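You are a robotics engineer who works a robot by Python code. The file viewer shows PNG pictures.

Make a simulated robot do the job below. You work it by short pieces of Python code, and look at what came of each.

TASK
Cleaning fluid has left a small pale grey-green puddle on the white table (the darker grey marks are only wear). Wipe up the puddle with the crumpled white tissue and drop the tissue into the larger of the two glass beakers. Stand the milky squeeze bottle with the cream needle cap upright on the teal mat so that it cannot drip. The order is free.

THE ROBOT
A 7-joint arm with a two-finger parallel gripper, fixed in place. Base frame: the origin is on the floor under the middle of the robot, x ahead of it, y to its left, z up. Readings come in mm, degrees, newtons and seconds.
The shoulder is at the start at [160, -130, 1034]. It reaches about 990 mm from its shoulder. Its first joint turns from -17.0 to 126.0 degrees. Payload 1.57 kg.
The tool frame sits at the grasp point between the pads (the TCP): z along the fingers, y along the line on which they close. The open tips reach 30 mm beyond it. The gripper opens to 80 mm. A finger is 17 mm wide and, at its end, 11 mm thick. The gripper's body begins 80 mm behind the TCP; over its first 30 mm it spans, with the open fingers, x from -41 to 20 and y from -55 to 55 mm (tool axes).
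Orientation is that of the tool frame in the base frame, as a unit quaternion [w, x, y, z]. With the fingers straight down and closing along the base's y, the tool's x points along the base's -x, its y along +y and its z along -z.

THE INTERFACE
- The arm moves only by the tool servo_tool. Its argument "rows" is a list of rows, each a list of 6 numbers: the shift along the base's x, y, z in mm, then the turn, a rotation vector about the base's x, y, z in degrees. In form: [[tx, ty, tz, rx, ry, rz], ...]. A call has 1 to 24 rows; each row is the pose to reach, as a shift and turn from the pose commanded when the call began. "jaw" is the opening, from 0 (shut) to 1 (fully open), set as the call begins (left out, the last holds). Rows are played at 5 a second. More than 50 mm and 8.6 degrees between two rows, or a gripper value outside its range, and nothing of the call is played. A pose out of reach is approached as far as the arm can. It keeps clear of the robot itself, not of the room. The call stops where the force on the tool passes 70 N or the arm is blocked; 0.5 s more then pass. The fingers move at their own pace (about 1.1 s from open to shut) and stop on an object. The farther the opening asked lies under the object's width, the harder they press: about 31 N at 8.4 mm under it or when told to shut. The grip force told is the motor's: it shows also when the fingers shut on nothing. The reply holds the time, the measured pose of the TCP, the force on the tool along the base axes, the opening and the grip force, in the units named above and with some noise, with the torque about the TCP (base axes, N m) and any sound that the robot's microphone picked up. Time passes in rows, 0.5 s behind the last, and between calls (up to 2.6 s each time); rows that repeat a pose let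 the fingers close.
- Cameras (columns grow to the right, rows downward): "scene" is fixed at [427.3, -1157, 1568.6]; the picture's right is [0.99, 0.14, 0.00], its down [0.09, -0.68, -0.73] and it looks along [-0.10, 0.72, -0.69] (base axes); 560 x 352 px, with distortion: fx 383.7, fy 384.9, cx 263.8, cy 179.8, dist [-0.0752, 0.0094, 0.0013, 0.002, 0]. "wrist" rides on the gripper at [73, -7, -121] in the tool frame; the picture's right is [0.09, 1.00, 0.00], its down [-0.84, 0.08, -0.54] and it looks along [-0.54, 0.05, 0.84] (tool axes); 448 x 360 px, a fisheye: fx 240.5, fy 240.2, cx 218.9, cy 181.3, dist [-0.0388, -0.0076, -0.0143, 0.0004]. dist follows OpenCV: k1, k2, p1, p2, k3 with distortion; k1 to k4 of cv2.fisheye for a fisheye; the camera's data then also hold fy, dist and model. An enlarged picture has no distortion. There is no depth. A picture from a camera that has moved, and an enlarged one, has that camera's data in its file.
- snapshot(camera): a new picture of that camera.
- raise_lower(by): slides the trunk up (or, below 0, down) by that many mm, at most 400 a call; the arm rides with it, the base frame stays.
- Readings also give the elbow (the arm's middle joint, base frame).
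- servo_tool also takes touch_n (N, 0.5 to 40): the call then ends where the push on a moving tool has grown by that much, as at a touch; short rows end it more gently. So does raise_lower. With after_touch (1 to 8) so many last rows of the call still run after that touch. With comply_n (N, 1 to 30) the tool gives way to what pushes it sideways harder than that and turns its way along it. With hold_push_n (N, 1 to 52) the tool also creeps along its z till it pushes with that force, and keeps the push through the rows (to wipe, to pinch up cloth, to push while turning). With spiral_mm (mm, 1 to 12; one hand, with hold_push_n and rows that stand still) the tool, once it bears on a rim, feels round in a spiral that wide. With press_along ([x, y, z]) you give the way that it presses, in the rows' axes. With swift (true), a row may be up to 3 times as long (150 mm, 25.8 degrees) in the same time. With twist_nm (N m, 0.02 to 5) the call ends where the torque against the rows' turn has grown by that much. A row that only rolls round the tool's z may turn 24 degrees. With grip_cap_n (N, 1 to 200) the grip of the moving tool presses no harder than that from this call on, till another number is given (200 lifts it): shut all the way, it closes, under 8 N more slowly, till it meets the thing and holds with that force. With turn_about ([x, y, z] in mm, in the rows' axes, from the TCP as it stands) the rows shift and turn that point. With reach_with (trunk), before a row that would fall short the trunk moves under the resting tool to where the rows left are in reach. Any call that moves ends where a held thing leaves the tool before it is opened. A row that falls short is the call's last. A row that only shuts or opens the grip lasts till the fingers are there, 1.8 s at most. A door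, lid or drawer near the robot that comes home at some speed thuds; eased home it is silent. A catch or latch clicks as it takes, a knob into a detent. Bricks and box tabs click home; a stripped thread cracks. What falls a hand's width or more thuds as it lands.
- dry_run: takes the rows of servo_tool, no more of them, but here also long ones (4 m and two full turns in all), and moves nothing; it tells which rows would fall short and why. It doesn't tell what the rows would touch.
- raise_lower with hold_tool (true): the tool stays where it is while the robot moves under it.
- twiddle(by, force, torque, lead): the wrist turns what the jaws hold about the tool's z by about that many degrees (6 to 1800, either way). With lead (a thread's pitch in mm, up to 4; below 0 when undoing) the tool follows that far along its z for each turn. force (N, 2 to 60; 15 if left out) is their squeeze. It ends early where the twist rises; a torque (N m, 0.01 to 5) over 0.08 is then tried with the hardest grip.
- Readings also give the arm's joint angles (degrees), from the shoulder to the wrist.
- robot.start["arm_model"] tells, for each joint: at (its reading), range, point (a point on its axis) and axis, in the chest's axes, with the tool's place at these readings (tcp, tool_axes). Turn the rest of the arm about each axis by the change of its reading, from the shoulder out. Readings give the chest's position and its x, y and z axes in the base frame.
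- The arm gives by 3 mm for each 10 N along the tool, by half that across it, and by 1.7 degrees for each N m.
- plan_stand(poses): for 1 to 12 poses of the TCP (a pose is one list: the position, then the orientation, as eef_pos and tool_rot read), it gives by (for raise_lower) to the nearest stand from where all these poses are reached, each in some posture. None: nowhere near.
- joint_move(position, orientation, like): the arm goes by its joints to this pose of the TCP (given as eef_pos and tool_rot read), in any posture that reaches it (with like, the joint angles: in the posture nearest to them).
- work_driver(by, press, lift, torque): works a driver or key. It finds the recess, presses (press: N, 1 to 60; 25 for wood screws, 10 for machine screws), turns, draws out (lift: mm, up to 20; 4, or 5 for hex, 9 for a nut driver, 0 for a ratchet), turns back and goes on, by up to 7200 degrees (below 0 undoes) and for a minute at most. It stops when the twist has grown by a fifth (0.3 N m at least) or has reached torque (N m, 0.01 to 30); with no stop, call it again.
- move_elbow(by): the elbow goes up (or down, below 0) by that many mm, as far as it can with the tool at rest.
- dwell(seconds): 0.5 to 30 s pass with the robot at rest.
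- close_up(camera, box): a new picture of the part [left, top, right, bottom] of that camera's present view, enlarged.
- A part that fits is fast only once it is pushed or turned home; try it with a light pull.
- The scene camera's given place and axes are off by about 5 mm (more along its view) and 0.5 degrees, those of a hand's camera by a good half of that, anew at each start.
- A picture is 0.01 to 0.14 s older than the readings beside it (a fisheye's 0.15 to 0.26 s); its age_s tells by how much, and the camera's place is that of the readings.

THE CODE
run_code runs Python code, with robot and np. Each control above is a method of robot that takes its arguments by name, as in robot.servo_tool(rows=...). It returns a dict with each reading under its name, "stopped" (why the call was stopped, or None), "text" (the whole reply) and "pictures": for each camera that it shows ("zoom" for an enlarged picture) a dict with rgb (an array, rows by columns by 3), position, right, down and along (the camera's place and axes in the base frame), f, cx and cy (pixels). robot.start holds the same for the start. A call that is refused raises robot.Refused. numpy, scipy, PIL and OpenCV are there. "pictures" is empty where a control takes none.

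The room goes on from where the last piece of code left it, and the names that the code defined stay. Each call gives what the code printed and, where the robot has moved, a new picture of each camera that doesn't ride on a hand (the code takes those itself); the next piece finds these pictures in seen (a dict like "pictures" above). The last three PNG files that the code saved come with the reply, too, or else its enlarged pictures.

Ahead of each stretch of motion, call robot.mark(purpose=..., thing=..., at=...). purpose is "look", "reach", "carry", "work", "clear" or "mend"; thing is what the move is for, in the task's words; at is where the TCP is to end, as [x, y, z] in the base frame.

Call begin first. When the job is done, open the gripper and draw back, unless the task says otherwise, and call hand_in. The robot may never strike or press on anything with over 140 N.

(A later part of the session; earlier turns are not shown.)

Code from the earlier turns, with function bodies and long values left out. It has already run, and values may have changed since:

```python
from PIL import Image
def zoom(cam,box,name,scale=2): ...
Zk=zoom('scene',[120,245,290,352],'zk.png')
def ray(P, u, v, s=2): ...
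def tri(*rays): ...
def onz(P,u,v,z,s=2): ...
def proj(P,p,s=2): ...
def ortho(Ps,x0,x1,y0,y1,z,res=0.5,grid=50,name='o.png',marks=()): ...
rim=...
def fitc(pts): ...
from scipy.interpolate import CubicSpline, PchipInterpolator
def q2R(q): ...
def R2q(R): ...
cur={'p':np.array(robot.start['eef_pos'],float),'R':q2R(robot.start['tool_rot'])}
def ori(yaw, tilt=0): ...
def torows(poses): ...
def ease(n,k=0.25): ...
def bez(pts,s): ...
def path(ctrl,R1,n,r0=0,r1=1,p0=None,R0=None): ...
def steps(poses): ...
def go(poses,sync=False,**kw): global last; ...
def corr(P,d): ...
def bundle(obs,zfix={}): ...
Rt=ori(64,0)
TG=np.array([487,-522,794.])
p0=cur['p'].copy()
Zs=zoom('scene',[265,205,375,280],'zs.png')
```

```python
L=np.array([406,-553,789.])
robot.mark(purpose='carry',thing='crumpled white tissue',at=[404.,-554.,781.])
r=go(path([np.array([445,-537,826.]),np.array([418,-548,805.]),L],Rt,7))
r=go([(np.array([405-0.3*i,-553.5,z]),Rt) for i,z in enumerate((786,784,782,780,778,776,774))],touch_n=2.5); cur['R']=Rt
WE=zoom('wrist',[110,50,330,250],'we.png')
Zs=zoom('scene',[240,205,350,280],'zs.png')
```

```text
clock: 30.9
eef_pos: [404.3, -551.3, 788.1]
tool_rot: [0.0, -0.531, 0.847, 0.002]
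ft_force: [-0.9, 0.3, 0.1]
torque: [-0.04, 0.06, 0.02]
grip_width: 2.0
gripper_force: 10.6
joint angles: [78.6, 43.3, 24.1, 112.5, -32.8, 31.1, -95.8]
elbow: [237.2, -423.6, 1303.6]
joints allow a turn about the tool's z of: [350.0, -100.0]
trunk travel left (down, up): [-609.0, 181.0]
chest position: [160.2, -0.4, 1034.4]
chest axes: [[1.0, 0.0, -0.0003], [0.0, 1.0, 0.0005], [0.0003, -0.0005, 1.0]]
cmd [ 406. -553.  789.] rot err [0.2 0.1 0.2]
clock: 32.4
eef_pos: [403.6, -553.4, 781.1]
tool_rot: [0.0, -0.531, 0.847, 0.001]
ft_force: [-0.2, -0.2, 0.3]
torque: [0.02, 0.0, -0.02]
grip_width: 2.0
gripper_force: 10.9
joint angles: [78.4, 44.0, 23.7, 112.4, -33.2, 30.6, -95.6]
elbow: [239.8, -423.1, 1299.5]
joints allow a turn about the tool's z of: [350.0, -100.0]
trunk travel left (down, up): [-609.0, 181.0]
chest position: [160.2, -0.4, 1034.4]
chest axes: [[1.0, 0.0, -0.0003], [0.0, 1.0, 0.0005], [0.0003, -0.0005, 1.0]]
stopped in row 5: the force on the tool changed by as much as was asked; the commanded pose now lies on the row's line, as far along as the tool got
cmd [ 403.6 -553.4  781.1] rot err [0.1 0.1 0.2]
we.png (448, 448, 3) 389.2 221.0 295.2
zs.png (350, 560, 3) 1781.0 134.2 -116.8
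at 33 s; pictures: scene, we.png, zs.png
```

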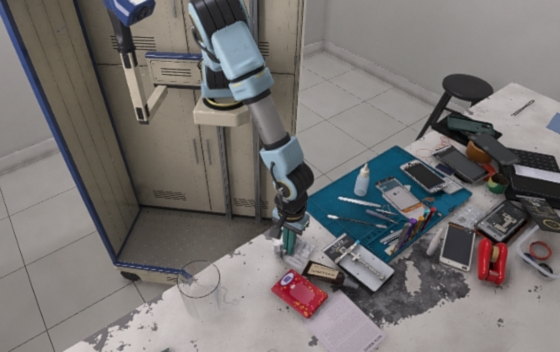

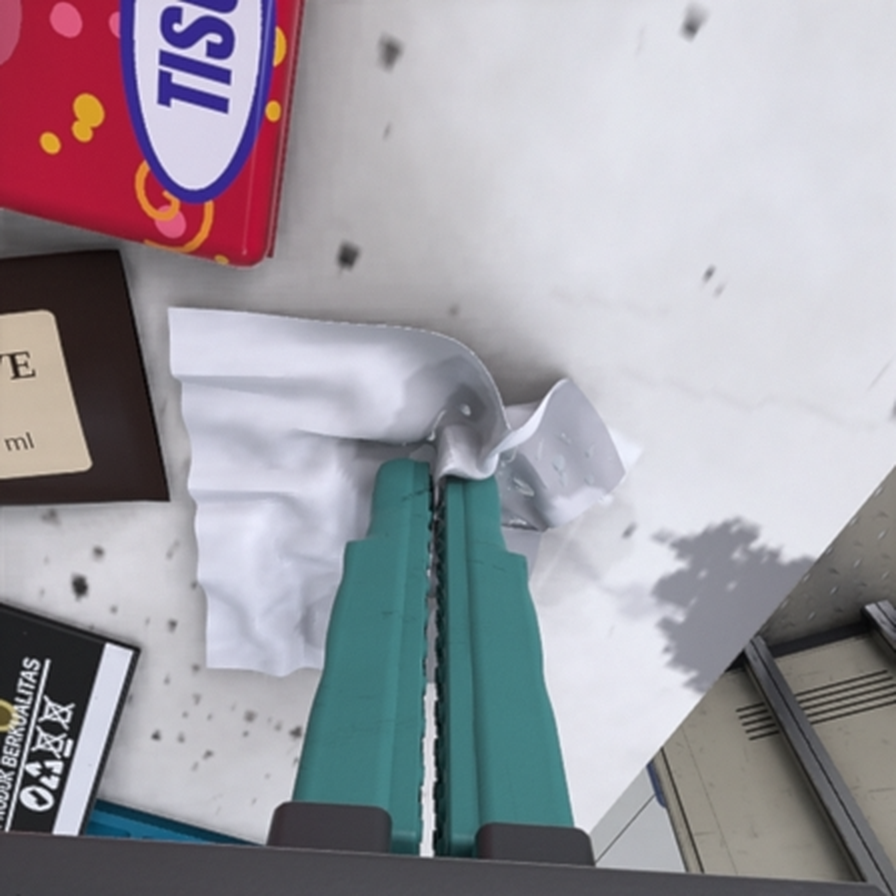

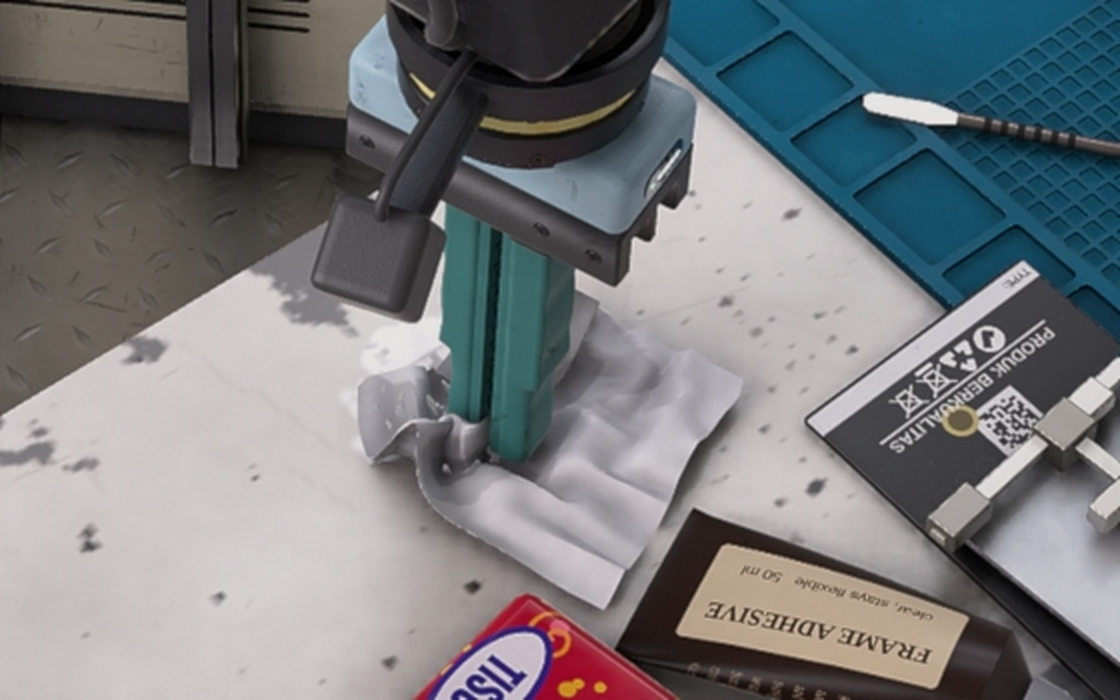

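```python
z=cur['p'][2]
wp=np.array([cur['p'][:2],(386,-557),(368,-555),(366,-545),(384,-542),(401,-539),(401,-528),(384,-525),(366,-527),(350,-536),(341,-548)],float)
d=np.r_[0,np.cumsum(np.linalg.norm(np.diff(wp,axis=0),axis=1))]; sp=CubicSpline(d,wp); print(d[-1])
PW=[(np.r_[sp(s*d[-1]),z],Rt) for s in ease(22,0.1)]
robot.mark(purpose='work',thing='puddle',at=[341.,-548.,float(z)])
r=go(PW,hold_push_n=3,sync=True); cur['R']=Rt
WE=zoom('wrist',[110,50,330,250],'we.png')
Zs=zoom('scene',[240,205,350,280],'zs.png')
```

```text
161.51518918288838
clock: 37.6
eef_pos: [341.9, -547.2, 780.6]
tool_rot: [0.001, -0.531, 0.847, 0.002]
ft_force: [0.5, 1.9, 2.3]
torque: [0.09, -0.04, 0.01]
grip_width: 2.0
gripper_force: 10.5
joint angles: [85.1, 41.5, 22.9, 118.7, -34.8, 26.7, -99.7]
elbow: [200.6, -421.0, 1312.6]
joints allow a turn about the tool's z of: [360.0, -100.0]
trunk travel left (down, up): [-609.0, 181.0]
chest position: [160.1, -0.2, 1034.5]
chest axes: [[1.0, 0.0, -0.0003], [0.0, 1.0, 0.0003], [0.0003, -0.0003, 1.0]]
cmd [ 341.9 -547.2  780.6] rot err [0.3 0.  0.2]
we.png (448, 448, 3) 389.2 221.0 295.2
zs.png (350, 560, 3) 1781.0 134.2 -116.8
at 38 s; pictures: scene, we.png, zs.png
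```

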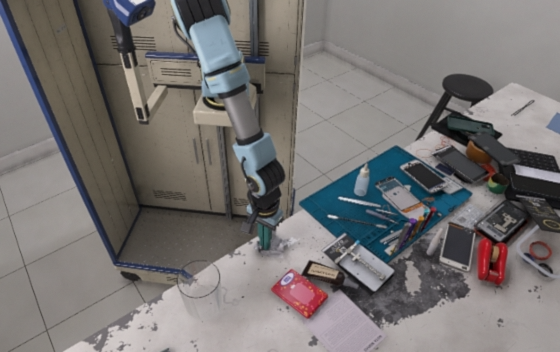

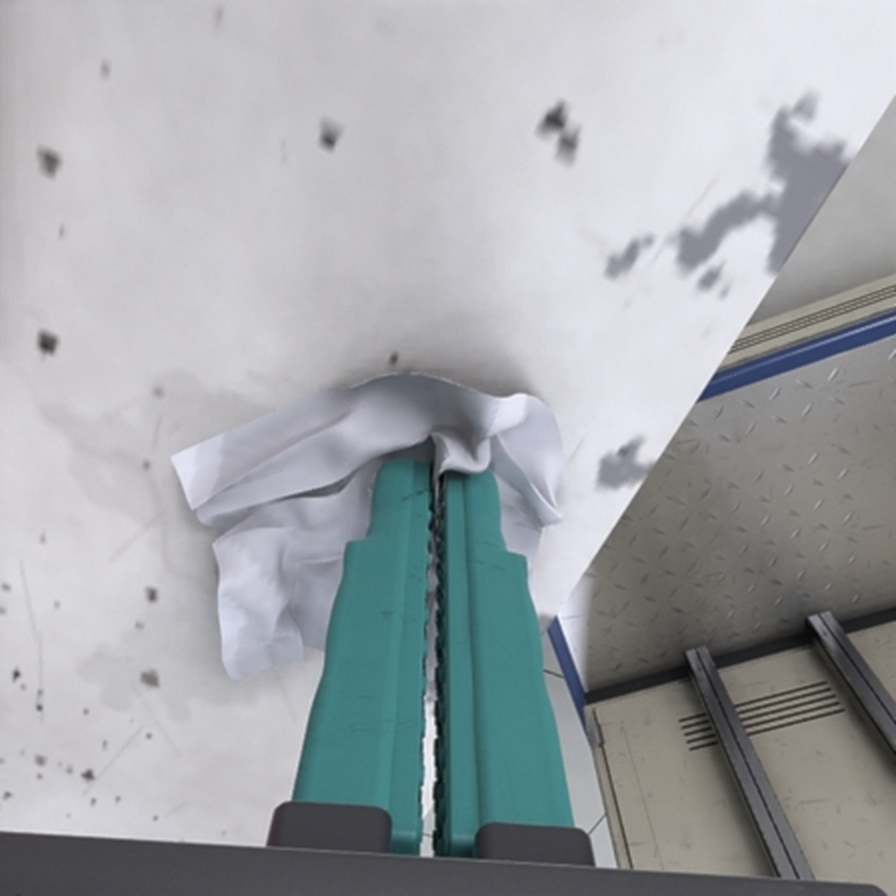

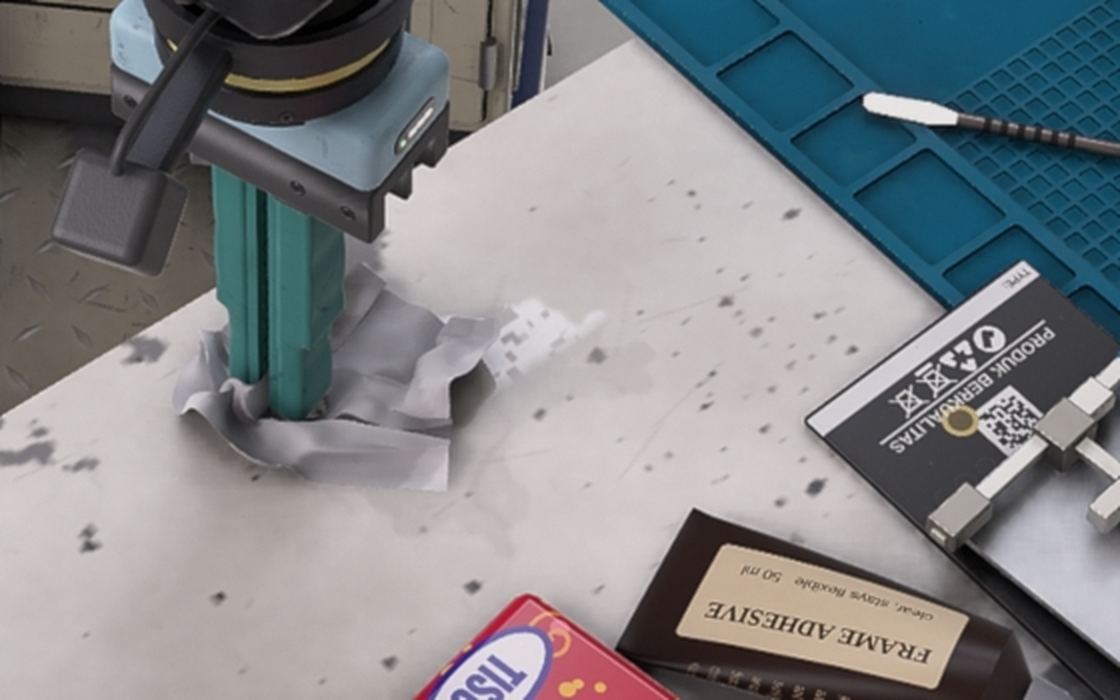

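```python
robot.mark(purpose='carry',thing='crumpled white tissue',at=[225.,-727.,950.])
p0=cur['p'].copy(); Rt2=ori(56,0)
r=go(path([p0+[0,0,50],np.array([325,-570,875.])],Rt2,7,r0=0.3))
WE=zoom('wrist',[60,40,300,260],'we.png')
Zs=zoom('scene',[230,195,340,275],'zs.png')
```

```text
clock: 39.4
eef_pos: [324.7, -569.8, 874.8]
tool_rot: [0.001, -0.471, 0.882, -0.001]
ft_force: [-0.4, 0.6, -0.8]
torque: [0.0, 0.0, 0.03]
grip_width: 2.0
gripper_force: 10.7
joint angles: [92.9, 32.2, 29.6, 115.3, -24.9, 38.7, -103.5]
elbow: [169.1, -374.4, 1356.4]
joints allow a turn about the tool's z of: [350.0, -100.0]
trunk travel left (down, up): [-609.0, 181.0]
chest position: [160.1, -0.3, 1034.4]
chest axes: [[1.0, 0.0, -0.0003], [0.0, 1.0, 0.0004], [0.0003, -0.0004, 1.0]]
cmd [ 325. -570.  875.] rot err [-0.  -0.2  0.2]
we.png (448, 448, 3) 316.9 316.8 298.2
zs.png (350, 560, 3) 1673.4 187.1 -66.3
at 40 s; pictures: scene, we.png, zs.png
```

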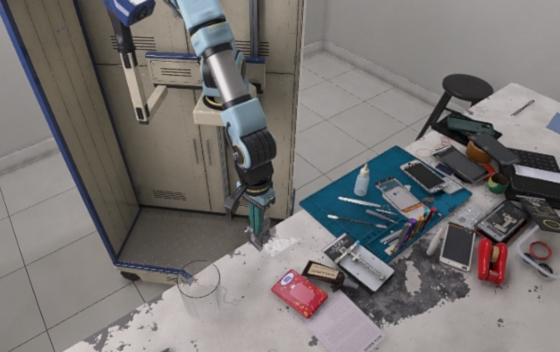

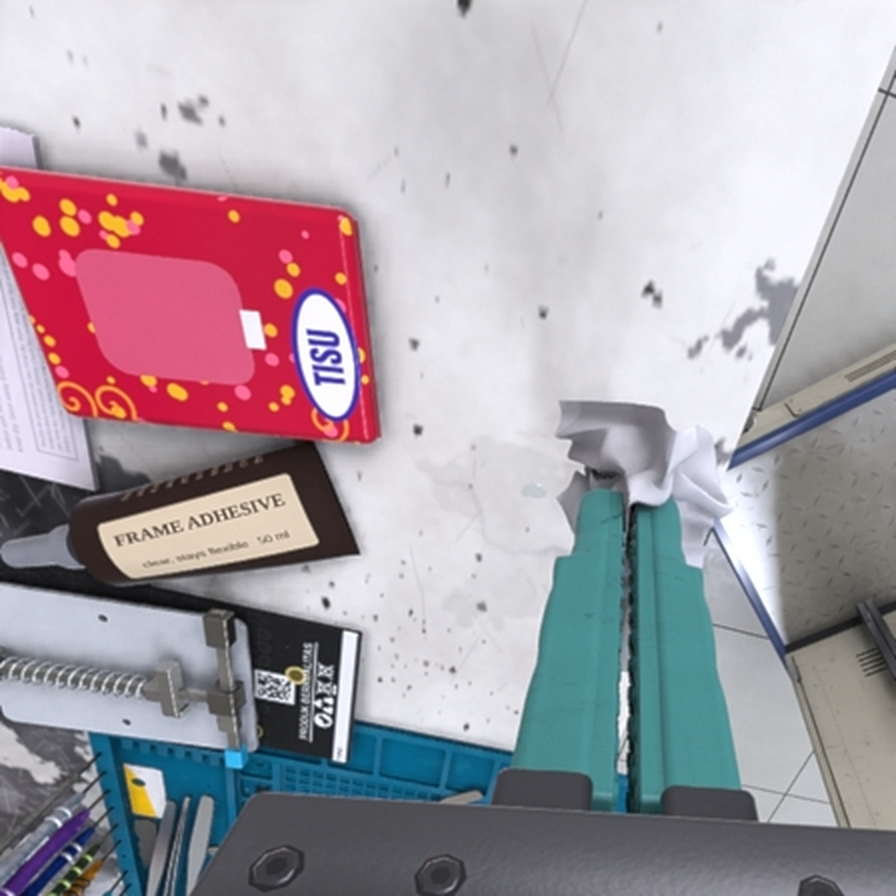

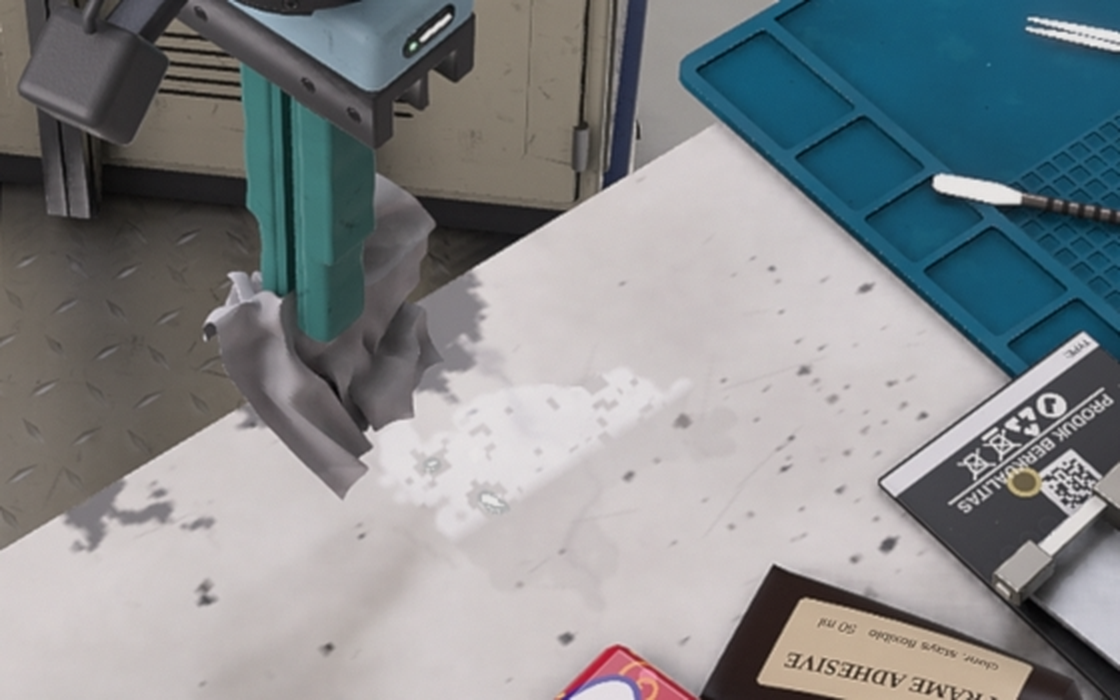

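```python
print(onz(Zs,490,502,750),onz(Zs,430,465,750),onz(WE,534,490,750))
Zs2=zoom('scene',[255,228,311,266],'zs.png')
r=robot.snapshot(camera='wrist'); WF=r['pictures']['wrist']; c=proj(WF,[385,-550,750],1); print(c)
WE2=zoom('wrist',[int(c[0]-50),int(c[1]-50),int(c[0]+50),int(c[1]+50)],'we.png')
raw=ortho([Zs,Zs2],300,480,-620,-480,750,res=0.18,grid=20,name='o.png')
im=np.array(Image.open('o.png')).astype(float); im=np.clip((im-150)*3,0,255).astype(np.uint8); Image.fromarray(im).save('o.png')
```

```text
[ 379.4 -564.6  750. ] [ 360.1 -553.7  750. ] [ 375.5 -563.7  750. ]
zs.png (350, 560, 3) 3528.4 103.2 -442.5
[181.  154.9]
we.png (448, 448, 3) 984.9 396.1 349.0
at 40 s; pictures: zs.png, we.png, o.png
```

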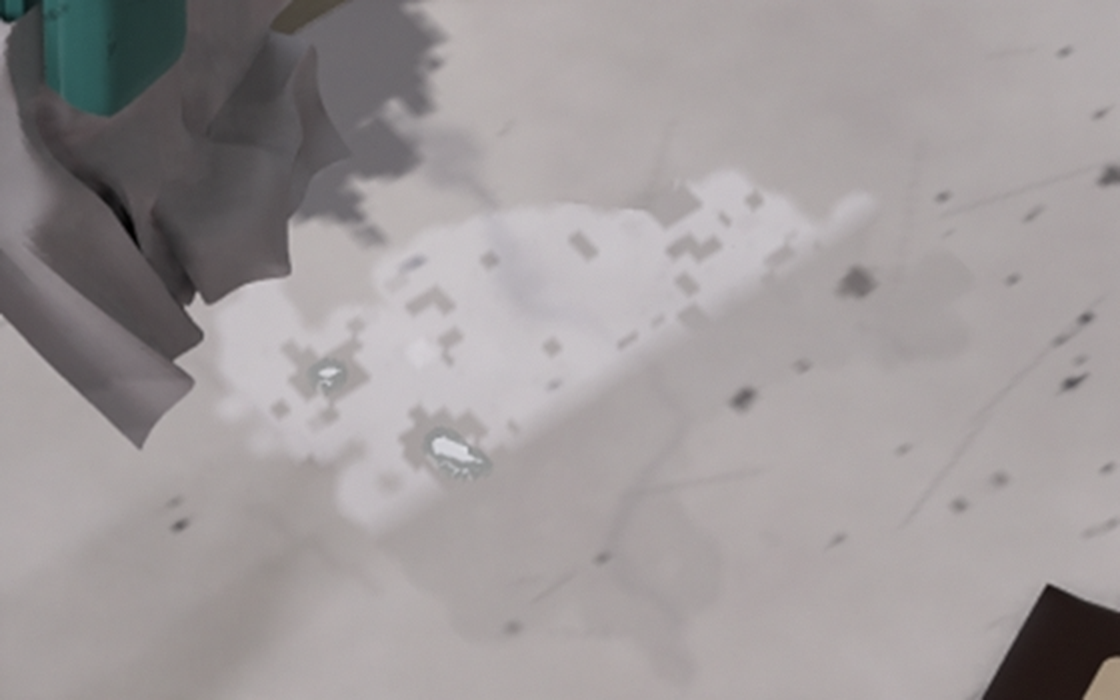

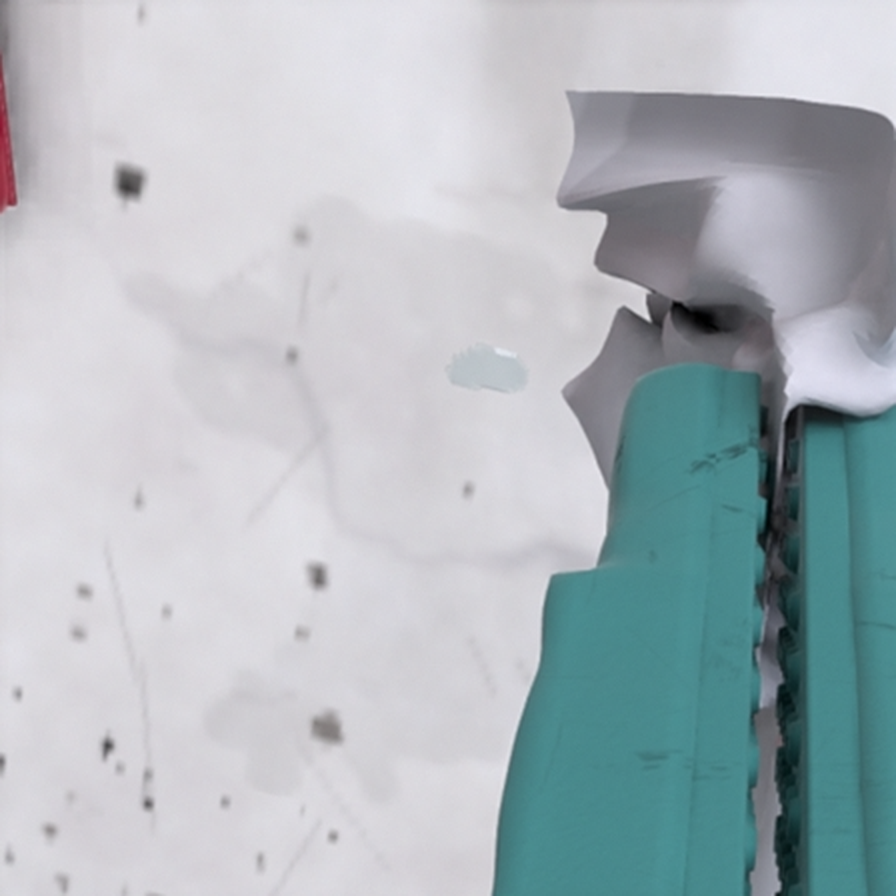

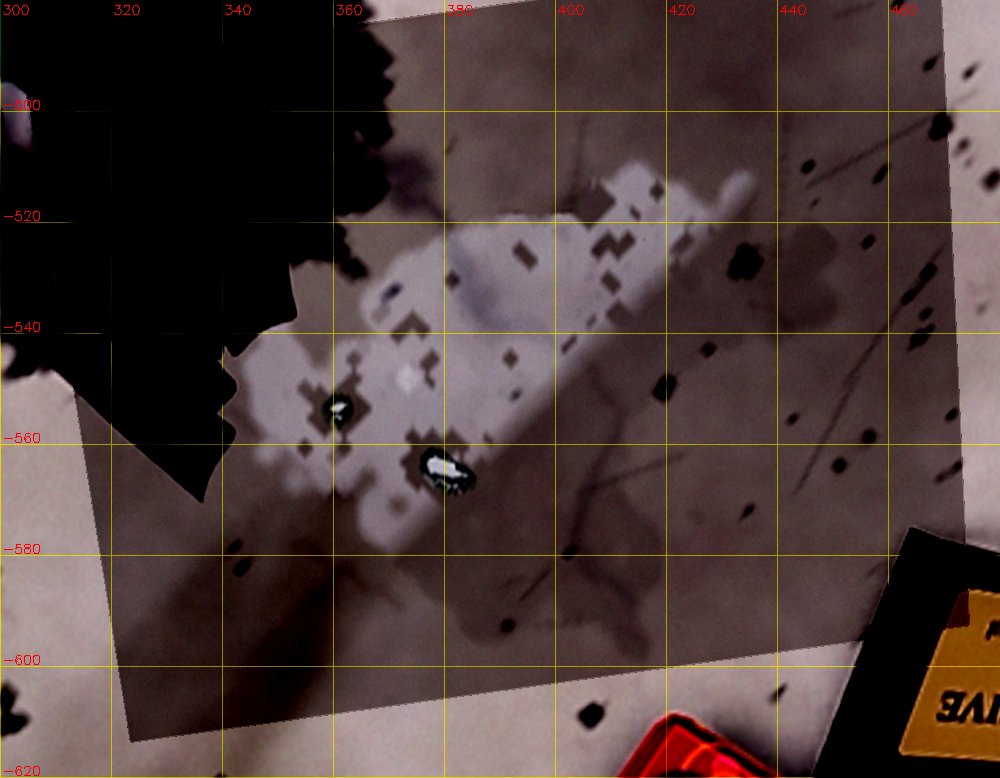

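```python
robot.mark(purpose='work',thing='puddle',at=[378.,-563.,781.])
L=np.array([380,-563,788.])
r=go(path([np.array([385,-566,865.]),np.array([388,-566,815.]),L],Rt2,8))
r=go([(np.array([380-0.3*i,-563,z]),Rt2) for i,z in enumerate((785,783,781,779.5,778,776.5))],touch_n=2.0); cur['R']=Rt2
z=cur['p'][2]
wp=np.array([cur['p'][:2],(379,-568),(372,-565),(364,-558),(357,-553),(358,-548),(364,-550)],float)
d=np.r_[0,np.cumsum(np.linalg.norm(np.diff(wp,axis=0),axis=1))]; sp=CubicSpline(d,wp); print(d[-1])
robot.mark(purpose='work',thing='puddle',at=[364.,-550.,float(z)])
r=go([(np.r_[sp(s*d[-1]),z],Rt2) for s in ease(14,0.15)],hold_push_n=1.5,sync=True); cur['R']=Rt2
WE=zoom('wrist',[110,50,330,250],'we.png')
Zs=zoom('scene',[240,205,350,280],'zs.png')
```

```text
clock: 41.8
eef_pos: [378.7, -563.1, 787.9]
tool_rot: [0.0, -0.471, 0.882, 0.0]
ft_force: [-1.0, 0.1, -1.0]
torque: [0.02, 0.0, 0.01]
grip_width: 2.0
gripper_force: 10.4
joint angles: [80.8, 42.7, 22.4, 113.2, -31.3, 30.1, -92.4]
elbow: [226.0, -426.6, 1306.3]
joints allow a turn about the tool's z of: [350.0, -110.0]
trunk travel left (down, up): [-609.0, 181.0]
chest position: [160.1, -0.4, 1034.4]
chest axes: [[1.0, 0.0, -0.0003], [0.0, 1.0, 0.0005], [0.0003, -0.0005, 1.0]]
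cmd [ 380. -563.  788.] rot err [0.  0.  0.2]
clock: 43.2
eef_pos: [379.0, -563.9, 781.5]
tool_rot: [0.0, -0.471, 0.882, 0.0]
ft_force: [-0.2, 0.2, 0.9]
torque: [0.04, 0.02, 0.03]
grip_width: 2.0
gripper_force: 10.7
joint angles: [80.4, 43.3, 22.0, 113.1, -31.6, 29.5, -92.0]
elbow: [226.9, -427.0, 1302.6]
joints allow a turn about the tool's z of: [350.0, -110.0]
trunk travel left (down, up): [-609.0, 181.0]
chest position: [160.1, -0.3, 1034.4]
chest axes: [[1.0, 0.0, -0.0003], [0.0, 1.0, 0.0004], [0.0003, -0.0004, 1.0]]
stopped in row 4: the force on the tool changed by as much as was asked; the commanded pose now lies on the row's line, as far along as the tool got
cmd [ 379.  -563.9  781.5] rot err [0.  0.  0.2]
42.37181901957075
clock: 46.3
eef_pos: [363.3, -547.5, 780.9]
tool_rot: [0.0, -0.471, 0.882, 0.0]
ft_force: [0.0, 1.1, 1.6]
torque: [0.03, 0.01, 0.03]
grip_width: 2.0
gripper_force: 10.2
joint angles: [81.0, 41.8, 21.3, 116.9, -32.3, 27.1, -91.7]
elbow: [219.0, -422.8, 1312.4]
joints allow a turn about the tool's z of: [350.0, -110.0]
trunk travel left (down, up): [-609.0, 181.0]
chest position: [160.1, -0.3, 1034.5]
chest axes: [[1.0, 0.0, -0.0003], [0.0, 1.0, 0.0004], [0.0003, -0.0004, 1.0]]
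cmd [ 363.3 -547.5  780.9] rot err [0.  0.  0.2]
we.png (448, 448, 3) 389.2 221.0 295.2
zs.png (350, 560, 3) 1781.0 134.2 -116.8
at 46 s; pictures: scene, we.png, zs.png
```

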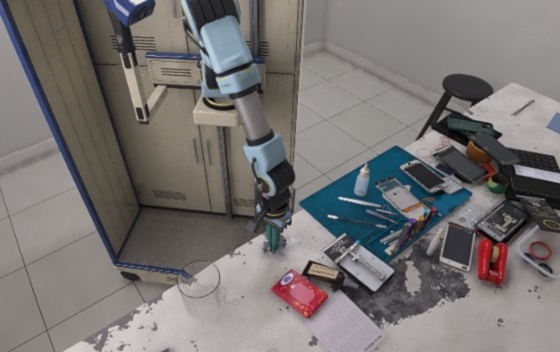

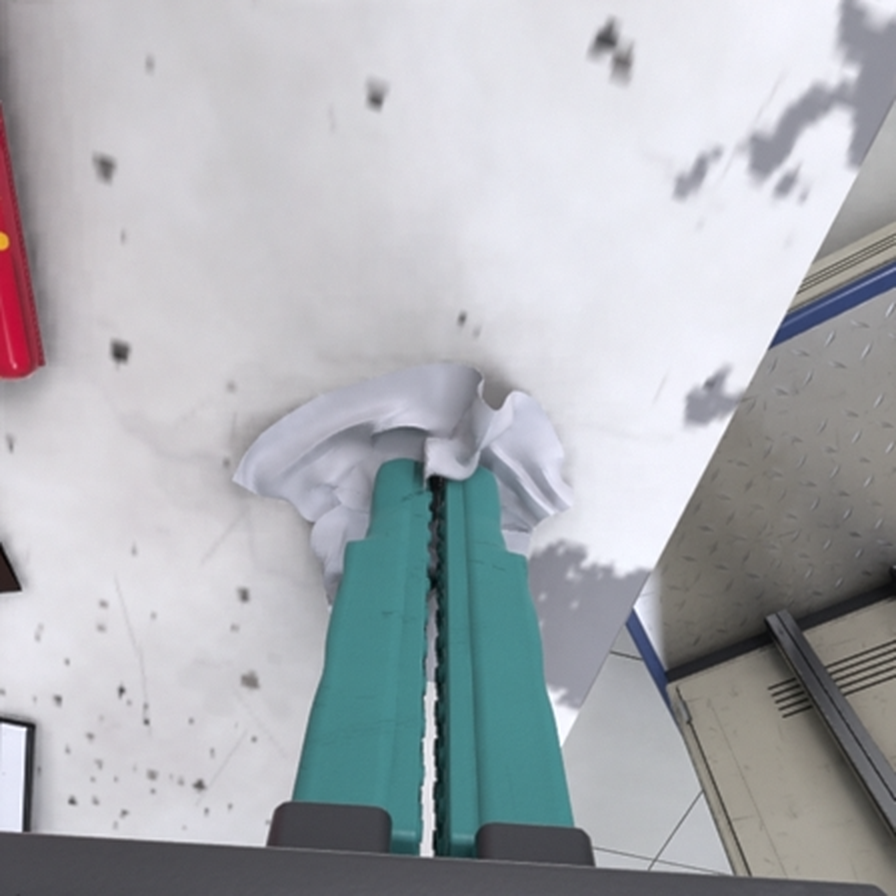

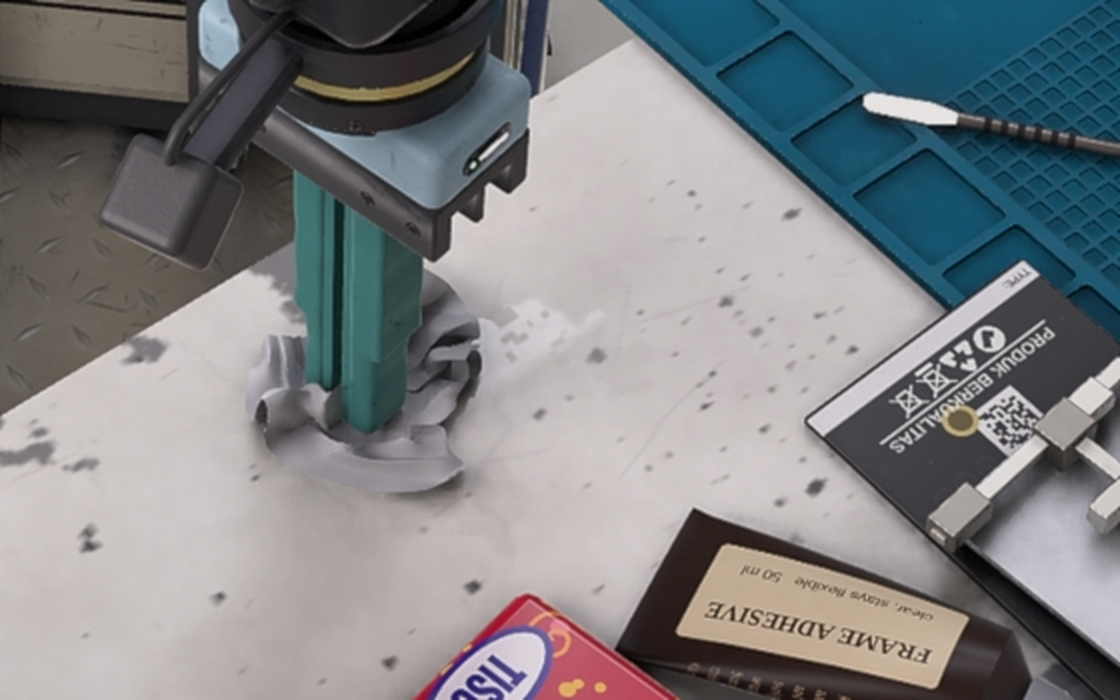

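```python
robot.mark(purpose='carry',thing='crumpled white tissue',at=[225.,-727.,955.])
p0=cur['p'].copy(); Rt3=ori(40,0)
r=go(path([p0+[0,0,90],np.array([300,-615,925.])],Rt3,9,r0=0.25))
r=robot.snapshot(camera='wrist'); WF=r['pictures']['wrist']; c=proj(WF,[385,-550,750],1); print(c)
Image.fromarray(WF['rgb']).resize((1344,1080),Image.LANCZOS).save('wa.png')
WE2=zoom('wrist',[int(c[0]-50),int(c[1]-50),int(c[0]+50),int(c[1]+50)],'we.png')
Zs2=zoom('scene',[245,220,315,268],'zs.png')
```

```text
clock: 48.7
eef_pos: [299.8, -614.8, 924.5]
tool_rot: [0.0, -0.343, 0.939, -0.002]
ft_force: [0.9, 0.7, -0.1]
torque: [0.0, -0.01, -0.01]
grip_width: 2.0
gripper_force: 10.9
joint angles: [94.8, 30.2, 27.3, 106.8, -18.3, 47.2, -98.3]
elbow: [156.9, -362.9, 1366.5]
joints allow a turn about the tool's z of: [340.0, -100.0]
trunk travel left (down, up): [-609.0, 181.0]
chest position: [160.1, -0.4, 1034.4]
chest axes: [[1.0, 0.0, -0.0002], [0.0, 1.0, 0.0004], [0.0002, -0.0004, 1.0]]
cmd [ 300. -615.  925.] rot err [-0.2 -0.1  0.1]
[208. 177.]
we.png (448, 448, 3) 1032.0 274.1 248.5
zs.png (350, 560, 3) 2791.2 162.0 -292.0
at 50 s; pictures: scene, wa.png, we.png, zs.png
```

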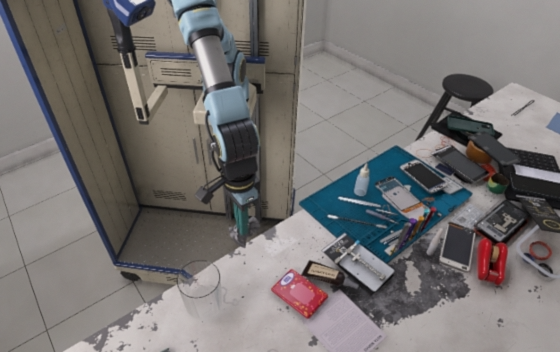

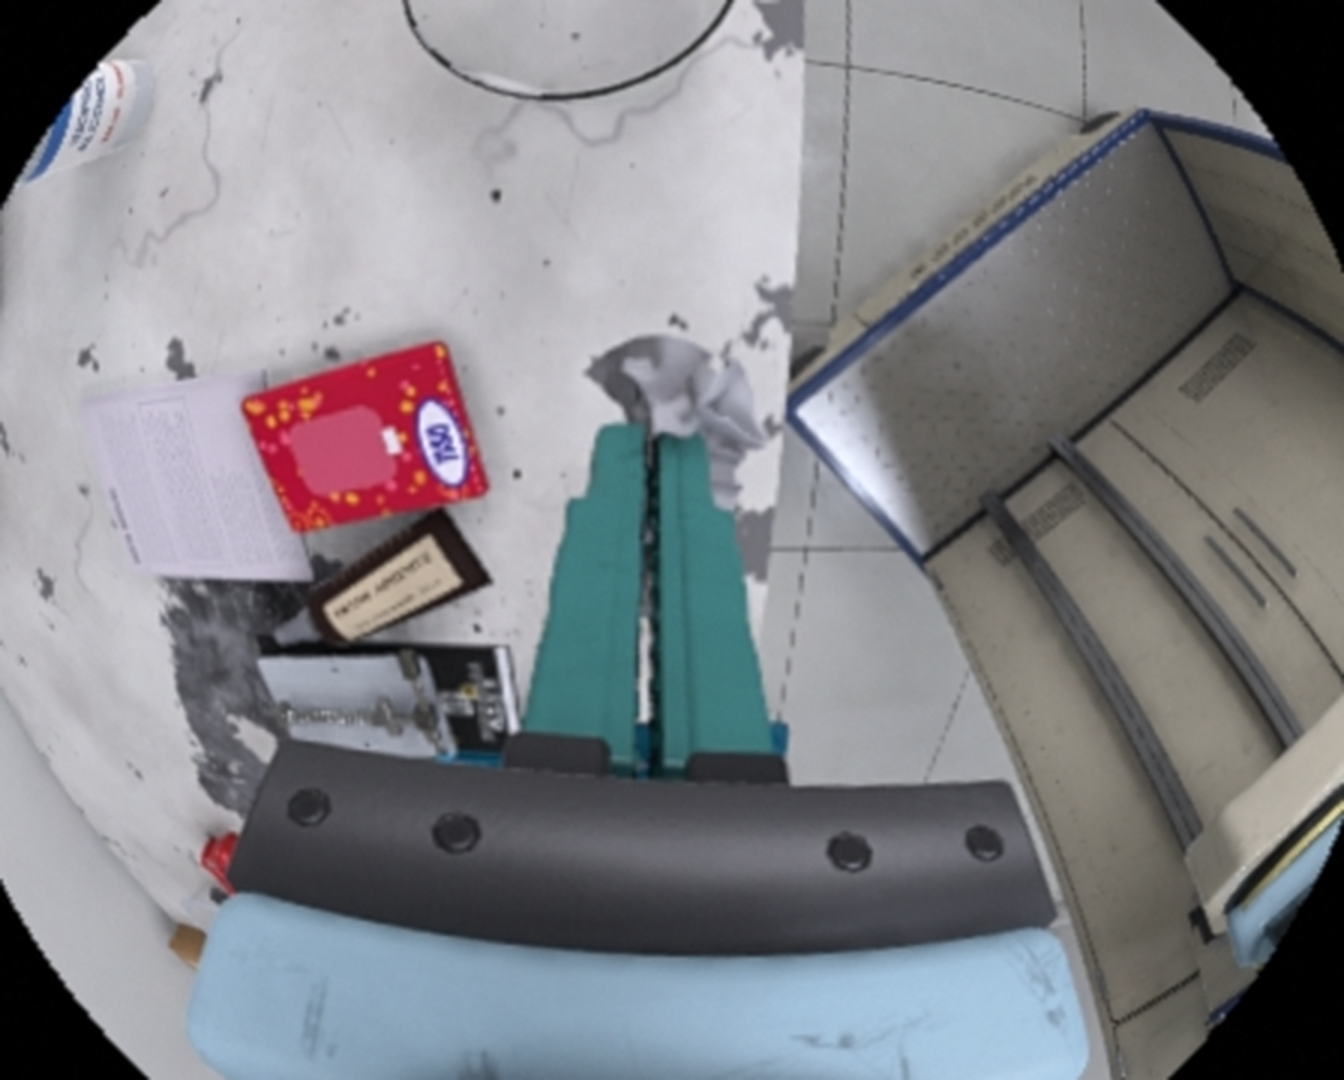

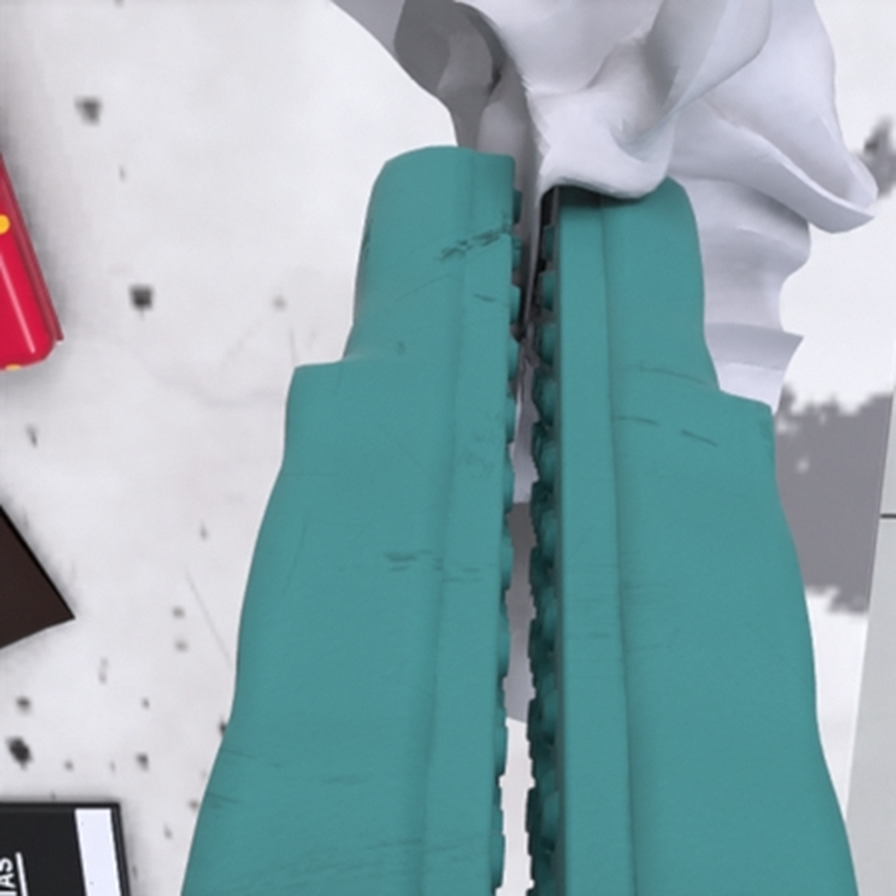

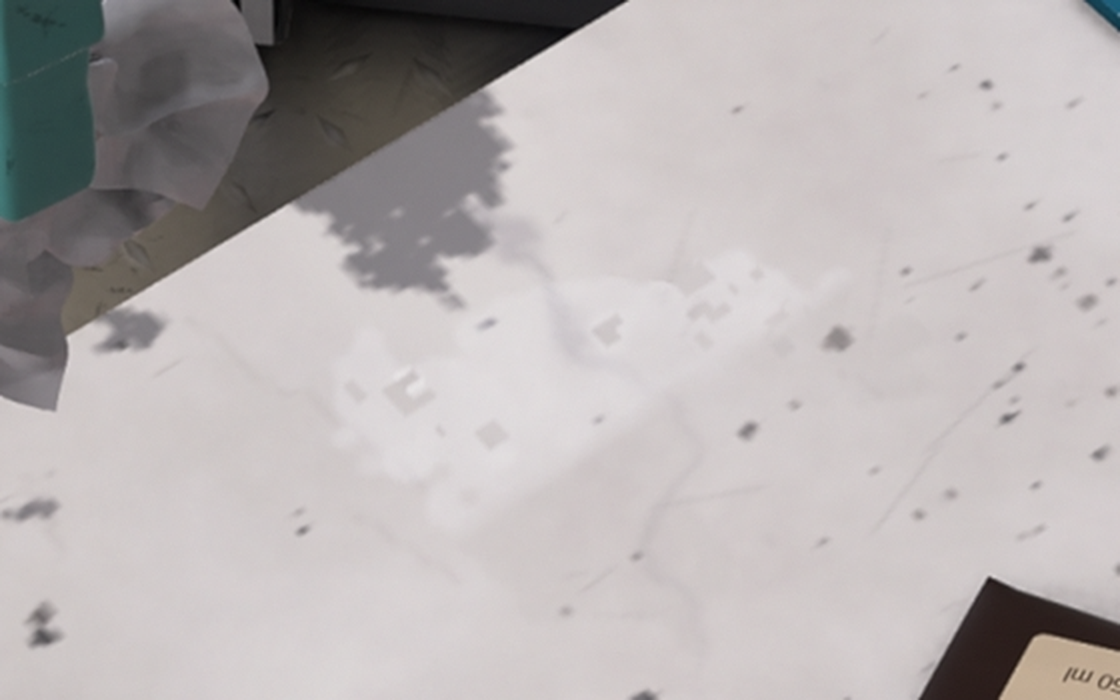

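```python
WK=zoom('wrist',[110,0,300,60],'wk.png')
WL=zoom('wrist',[0,0,110,110],'wl.png')
Zh=zoom('scene',[160,180,290,330],'zh.png')
```

```text
wk.png (448, 448, 3) 387.8 264.0 552.8
wl.png (448, 448, 3) 247.5 530.7 530.7
zh.png (350, 560, 3) 883.1 371.2 -0.5
at 50 s; pictures: wk.png, wl.png, zh.png
```

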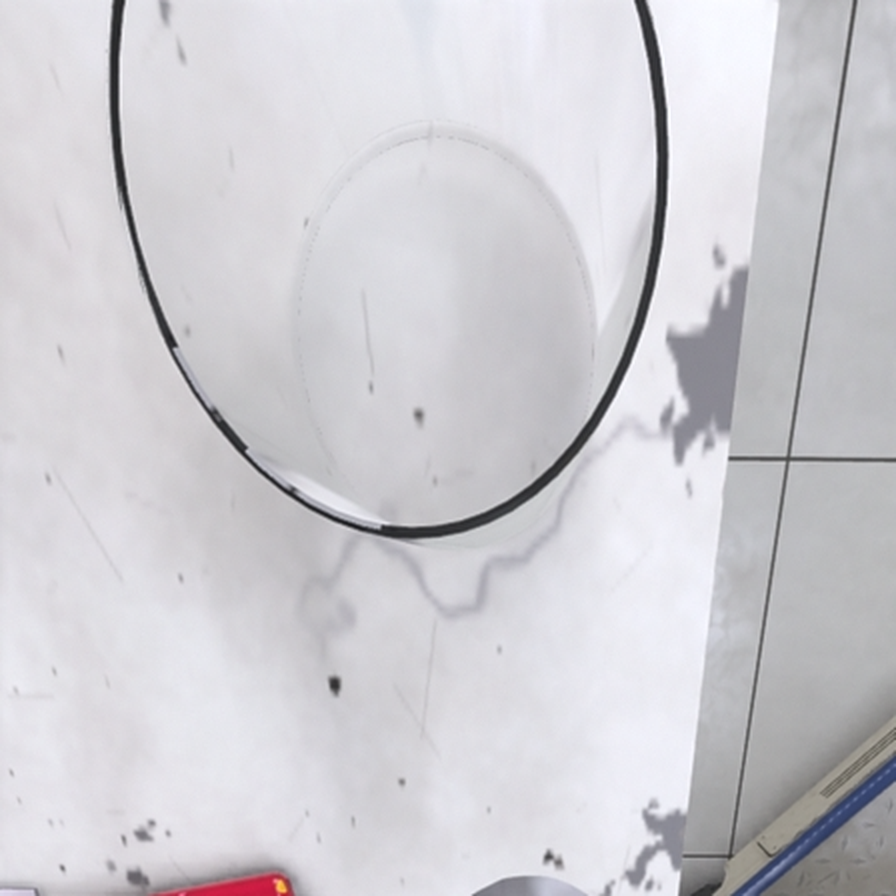

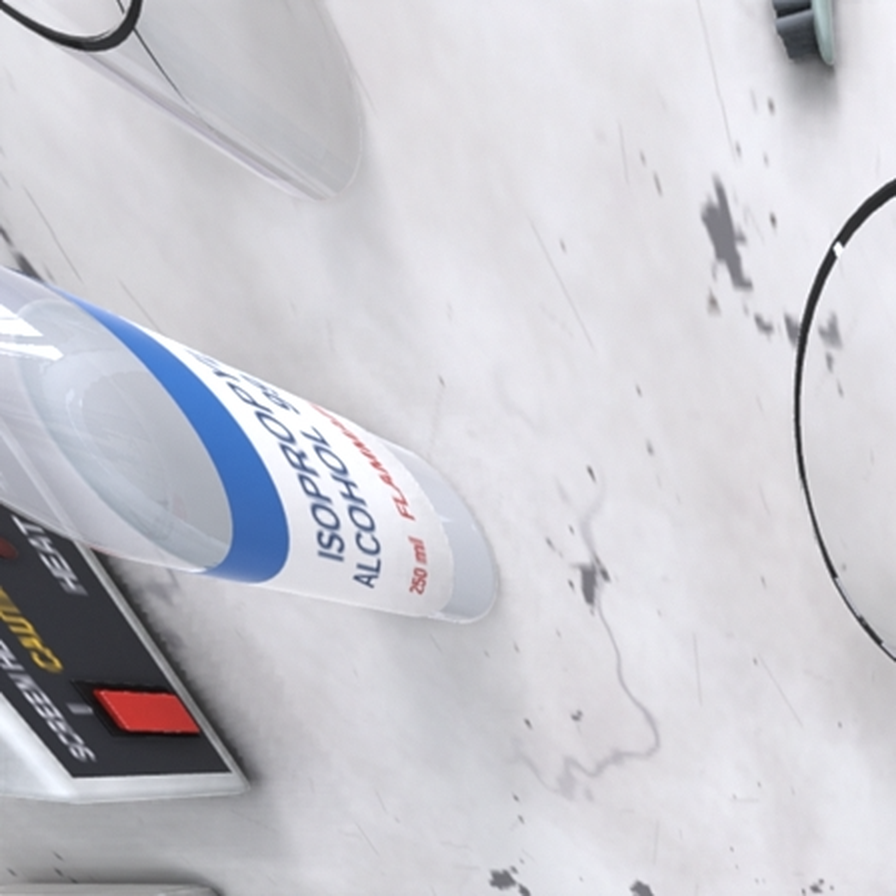

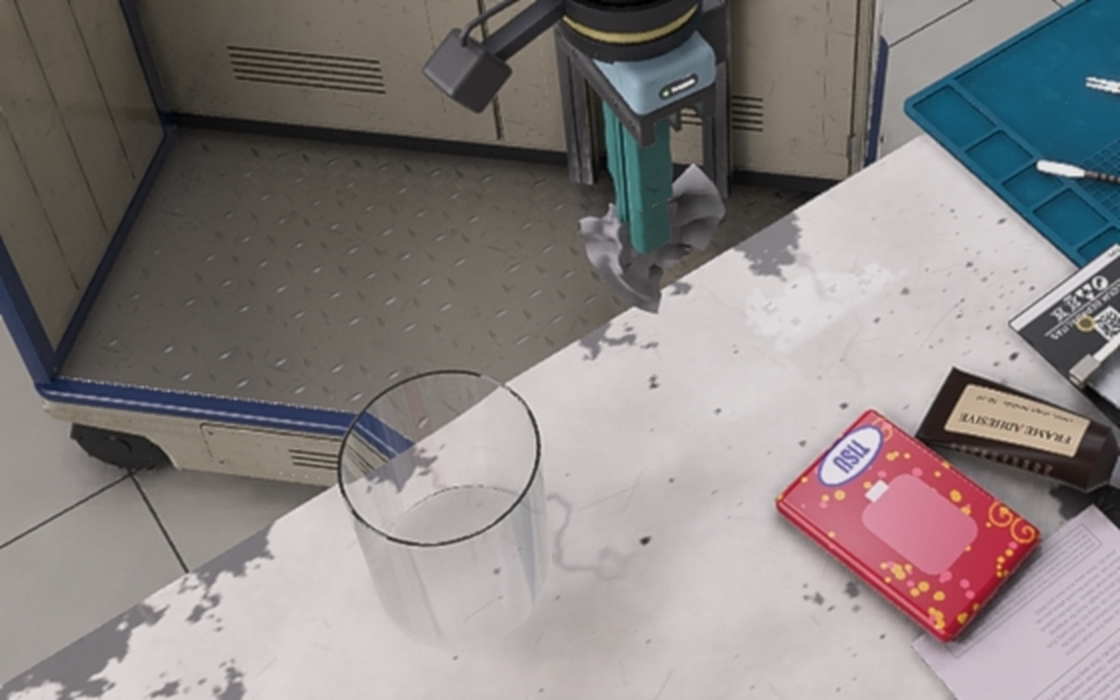

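```python
print('2nd base',fitc([onz(WL,u,v,750) for u,v in [(365,130),(356,175),(325,199),(290,188),(355,75),(335,28)]]))
for z in (820,835,850): print('2nd rim',z,fitc([onz(WL,u,v,z) for u,v in [(2,6),(45,33),(92,45),(122,32),(137,2)]])[:2])
rimW=[(118,5),(114,100),(128,225),(175,347),(245,450),(330,513),(415,533),(500,512),(580,445),(640,320),(663,170),(642,5)]
for z in (845,850,855,860): print(z,fitc([onz(WK,u,v,z) for u,v in rimW])[:2],fitc([onz(Zk,u,v,z) for u,v in rim])[:2])
print('base',fitc([onz(WK,u,v,753) for u,v in [(440,136),(340,183),(298,320),(320,450),(545,202),(594,340)]])[:2])
Rm=q2R(last['tool_rot']); pm=np.array(last['eef_pos'])
p,e=tri(ray(Zh,657,312),ray(WF,585,371,3)); print('low corner',Rm.inv().apply(p-pm),e)
for uv in [(695,165),(724,212),(705,250),(580,222),(600,275)]:
    print(uv,[Rm.inv().apply(onz(Zh,*uv,z)-pm) for z in (880,895)])
p,e=tri(ray(Zh,580,222),ray(WE2,875,210)); print('left corner',Rm.inv().apply(p-pm),e)
o,d=ray(WE2,516,720); o=Rm.inv().apply(o-pm); d=Rm.inv().apply(d); print([o+d*(z-o[2])/d[2] for z in (15,25,35)])
```

```text
2nd base (array([ 295.9, -969.7]), np.float64(26.677015902487973), array([ 0.2, -0.5,  0.1,  0.1,  0.4, -0.3]))
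2nd rim 820 (array([ 292.2, -945. ]), np.float64(28.01567708267012))
2nd rim 835 (array([ 289.2, -926.5]), np.float64(26.145471669970966))
2nd rim 850 (array([ 286.1, -908. ]), np.float64(24.275266257252234))
845 (array([ 221.1, -728. ]), np.float64(46.99875976139203)) (array([ 223.9, -724.8]), np.float64(46.42284401165592))
850 (array([ 221.7, -726.5]), np.float64(45.82202566621893)) (array([ 225.3, -727.8]), np.float64(46.10206703535429))
855 (array([ 222.3, -725. ]), np.float64(44.64529157104082)) (array([ 226.7, -730.8]), np.float64(45.781290059037296))
860 (array([ 222.9, -723.5]), np.float64(43.46855747585998)) (array([ 228.1, -733.8]), np.float64(45.46051308272576))
base (array([ 222.9, -725.5]), np.float64(41.194287201746015))
low corner [  4.9 -20.9  76.3] [2.0, 2.0]
(695, 165) [array([-49.7,  28.6,  44.3]), array([-43.1,  17.1,  29.4])]
(724, 212) [array([-45.9,  -6. ,  44.5]), array([-39.4, -16.8,  29.5])]
(705, 250) [array([-25.2, -21.7,  44.5]), array([-19.1, -32.1,  29.6])]
(580, 222) [array([18.6, 26.9, 44.4]), array([23.7, 15.5, 29.5])]
(600, 275) [array([26.2, -7.6, 44.6]), array([ 31.1, -18.3,  29.6])]
left corner [13.1 25.9 38.3] [7.3, 7.3]
[array([-33.2,   1.2,  15. ]), array([-41.2,   1.7,  25. ]), array([-49.3,   2.3,  35. ])]
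at 50 s; pictures: none, as the robot has not moved
```

```python
Rk=ori(30,0); K=np.array([222,-727,0.])+Rk.apply([8,-1,0])
H=K+[0,0,942]; D=K+[0,0,855]
robot.mark(purpose='carry',thing='crumpled white tissue',at=[float(x) for x in D])
p0=cur['p'].copy()
P5=path([p0+(K-p0)*[0.4,0.4,0]+[0,0,40],K+[0,0,970],H],Rk,8)
P6=path([D],Rk,7,p0=H,R0=Rk)
print(steps(P5+P6)); print([p.round(0).tolist() for p,_ in P5])
print(robot.dry_run(rows=torows(P5+P6))['text'])
r=go(P5+P6)
WE=zoom('wrist',[100,30,340,260],'we.png')
Zh=zoom('scene',[150,215,260,330],'zh.png')
```

```text
(np.float64(31.651599427867154), np.float64(1.5500992063492107))
[[294.0, -623.0, 932.0], [279.0, -644.0, 944.0], [262.0, -668.0, 954.0], [245.0, -691.0, 959.0], [231.0, -711.0, 959.0], [221.0, -725.0, 954.0], [216.0, -731.0, 946.0], [216.0, -732.0, 942.0]]
every row is in reach
clock: 53.8
eef_pos: [215.7, -733.5, 856.3]
tool_rot: [-0.001, -0.259, 0.966, 0.0]
ft_force: [0.1, -0.4, -0.4]
torque: [0.0, -0.01, -0.01]
grip_width: 2.0
gripper_force: 10.6
joint angles: [97.8, 46.8, 20.3, 86.8, -19.6, 49.8, -100.7]
elbow: [129.7, -445.6, 1283.1]
joints allow a turn about the tool's z of: [330.0, -100.0]
trunk travel left (down, up): [-609.0, 181.0]
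chest position: [160.0, -0.5, 1034.5]
chest axes: [[1.0, 0.0, -0.0002], [0.0, 1.0, 0.0006], [0.0002, -0.0006, 1.0]]
cmd [ 215.6 -731.9  855. ] rot err [-0.   0.1  0. ]
we.png (448, 448, 3) 327.9 221.2 303.0
zh.png (350, 560, 3) 1144.7 458.6 -104.8
at 54 s; pictures: scene, we.png, zh.png
```

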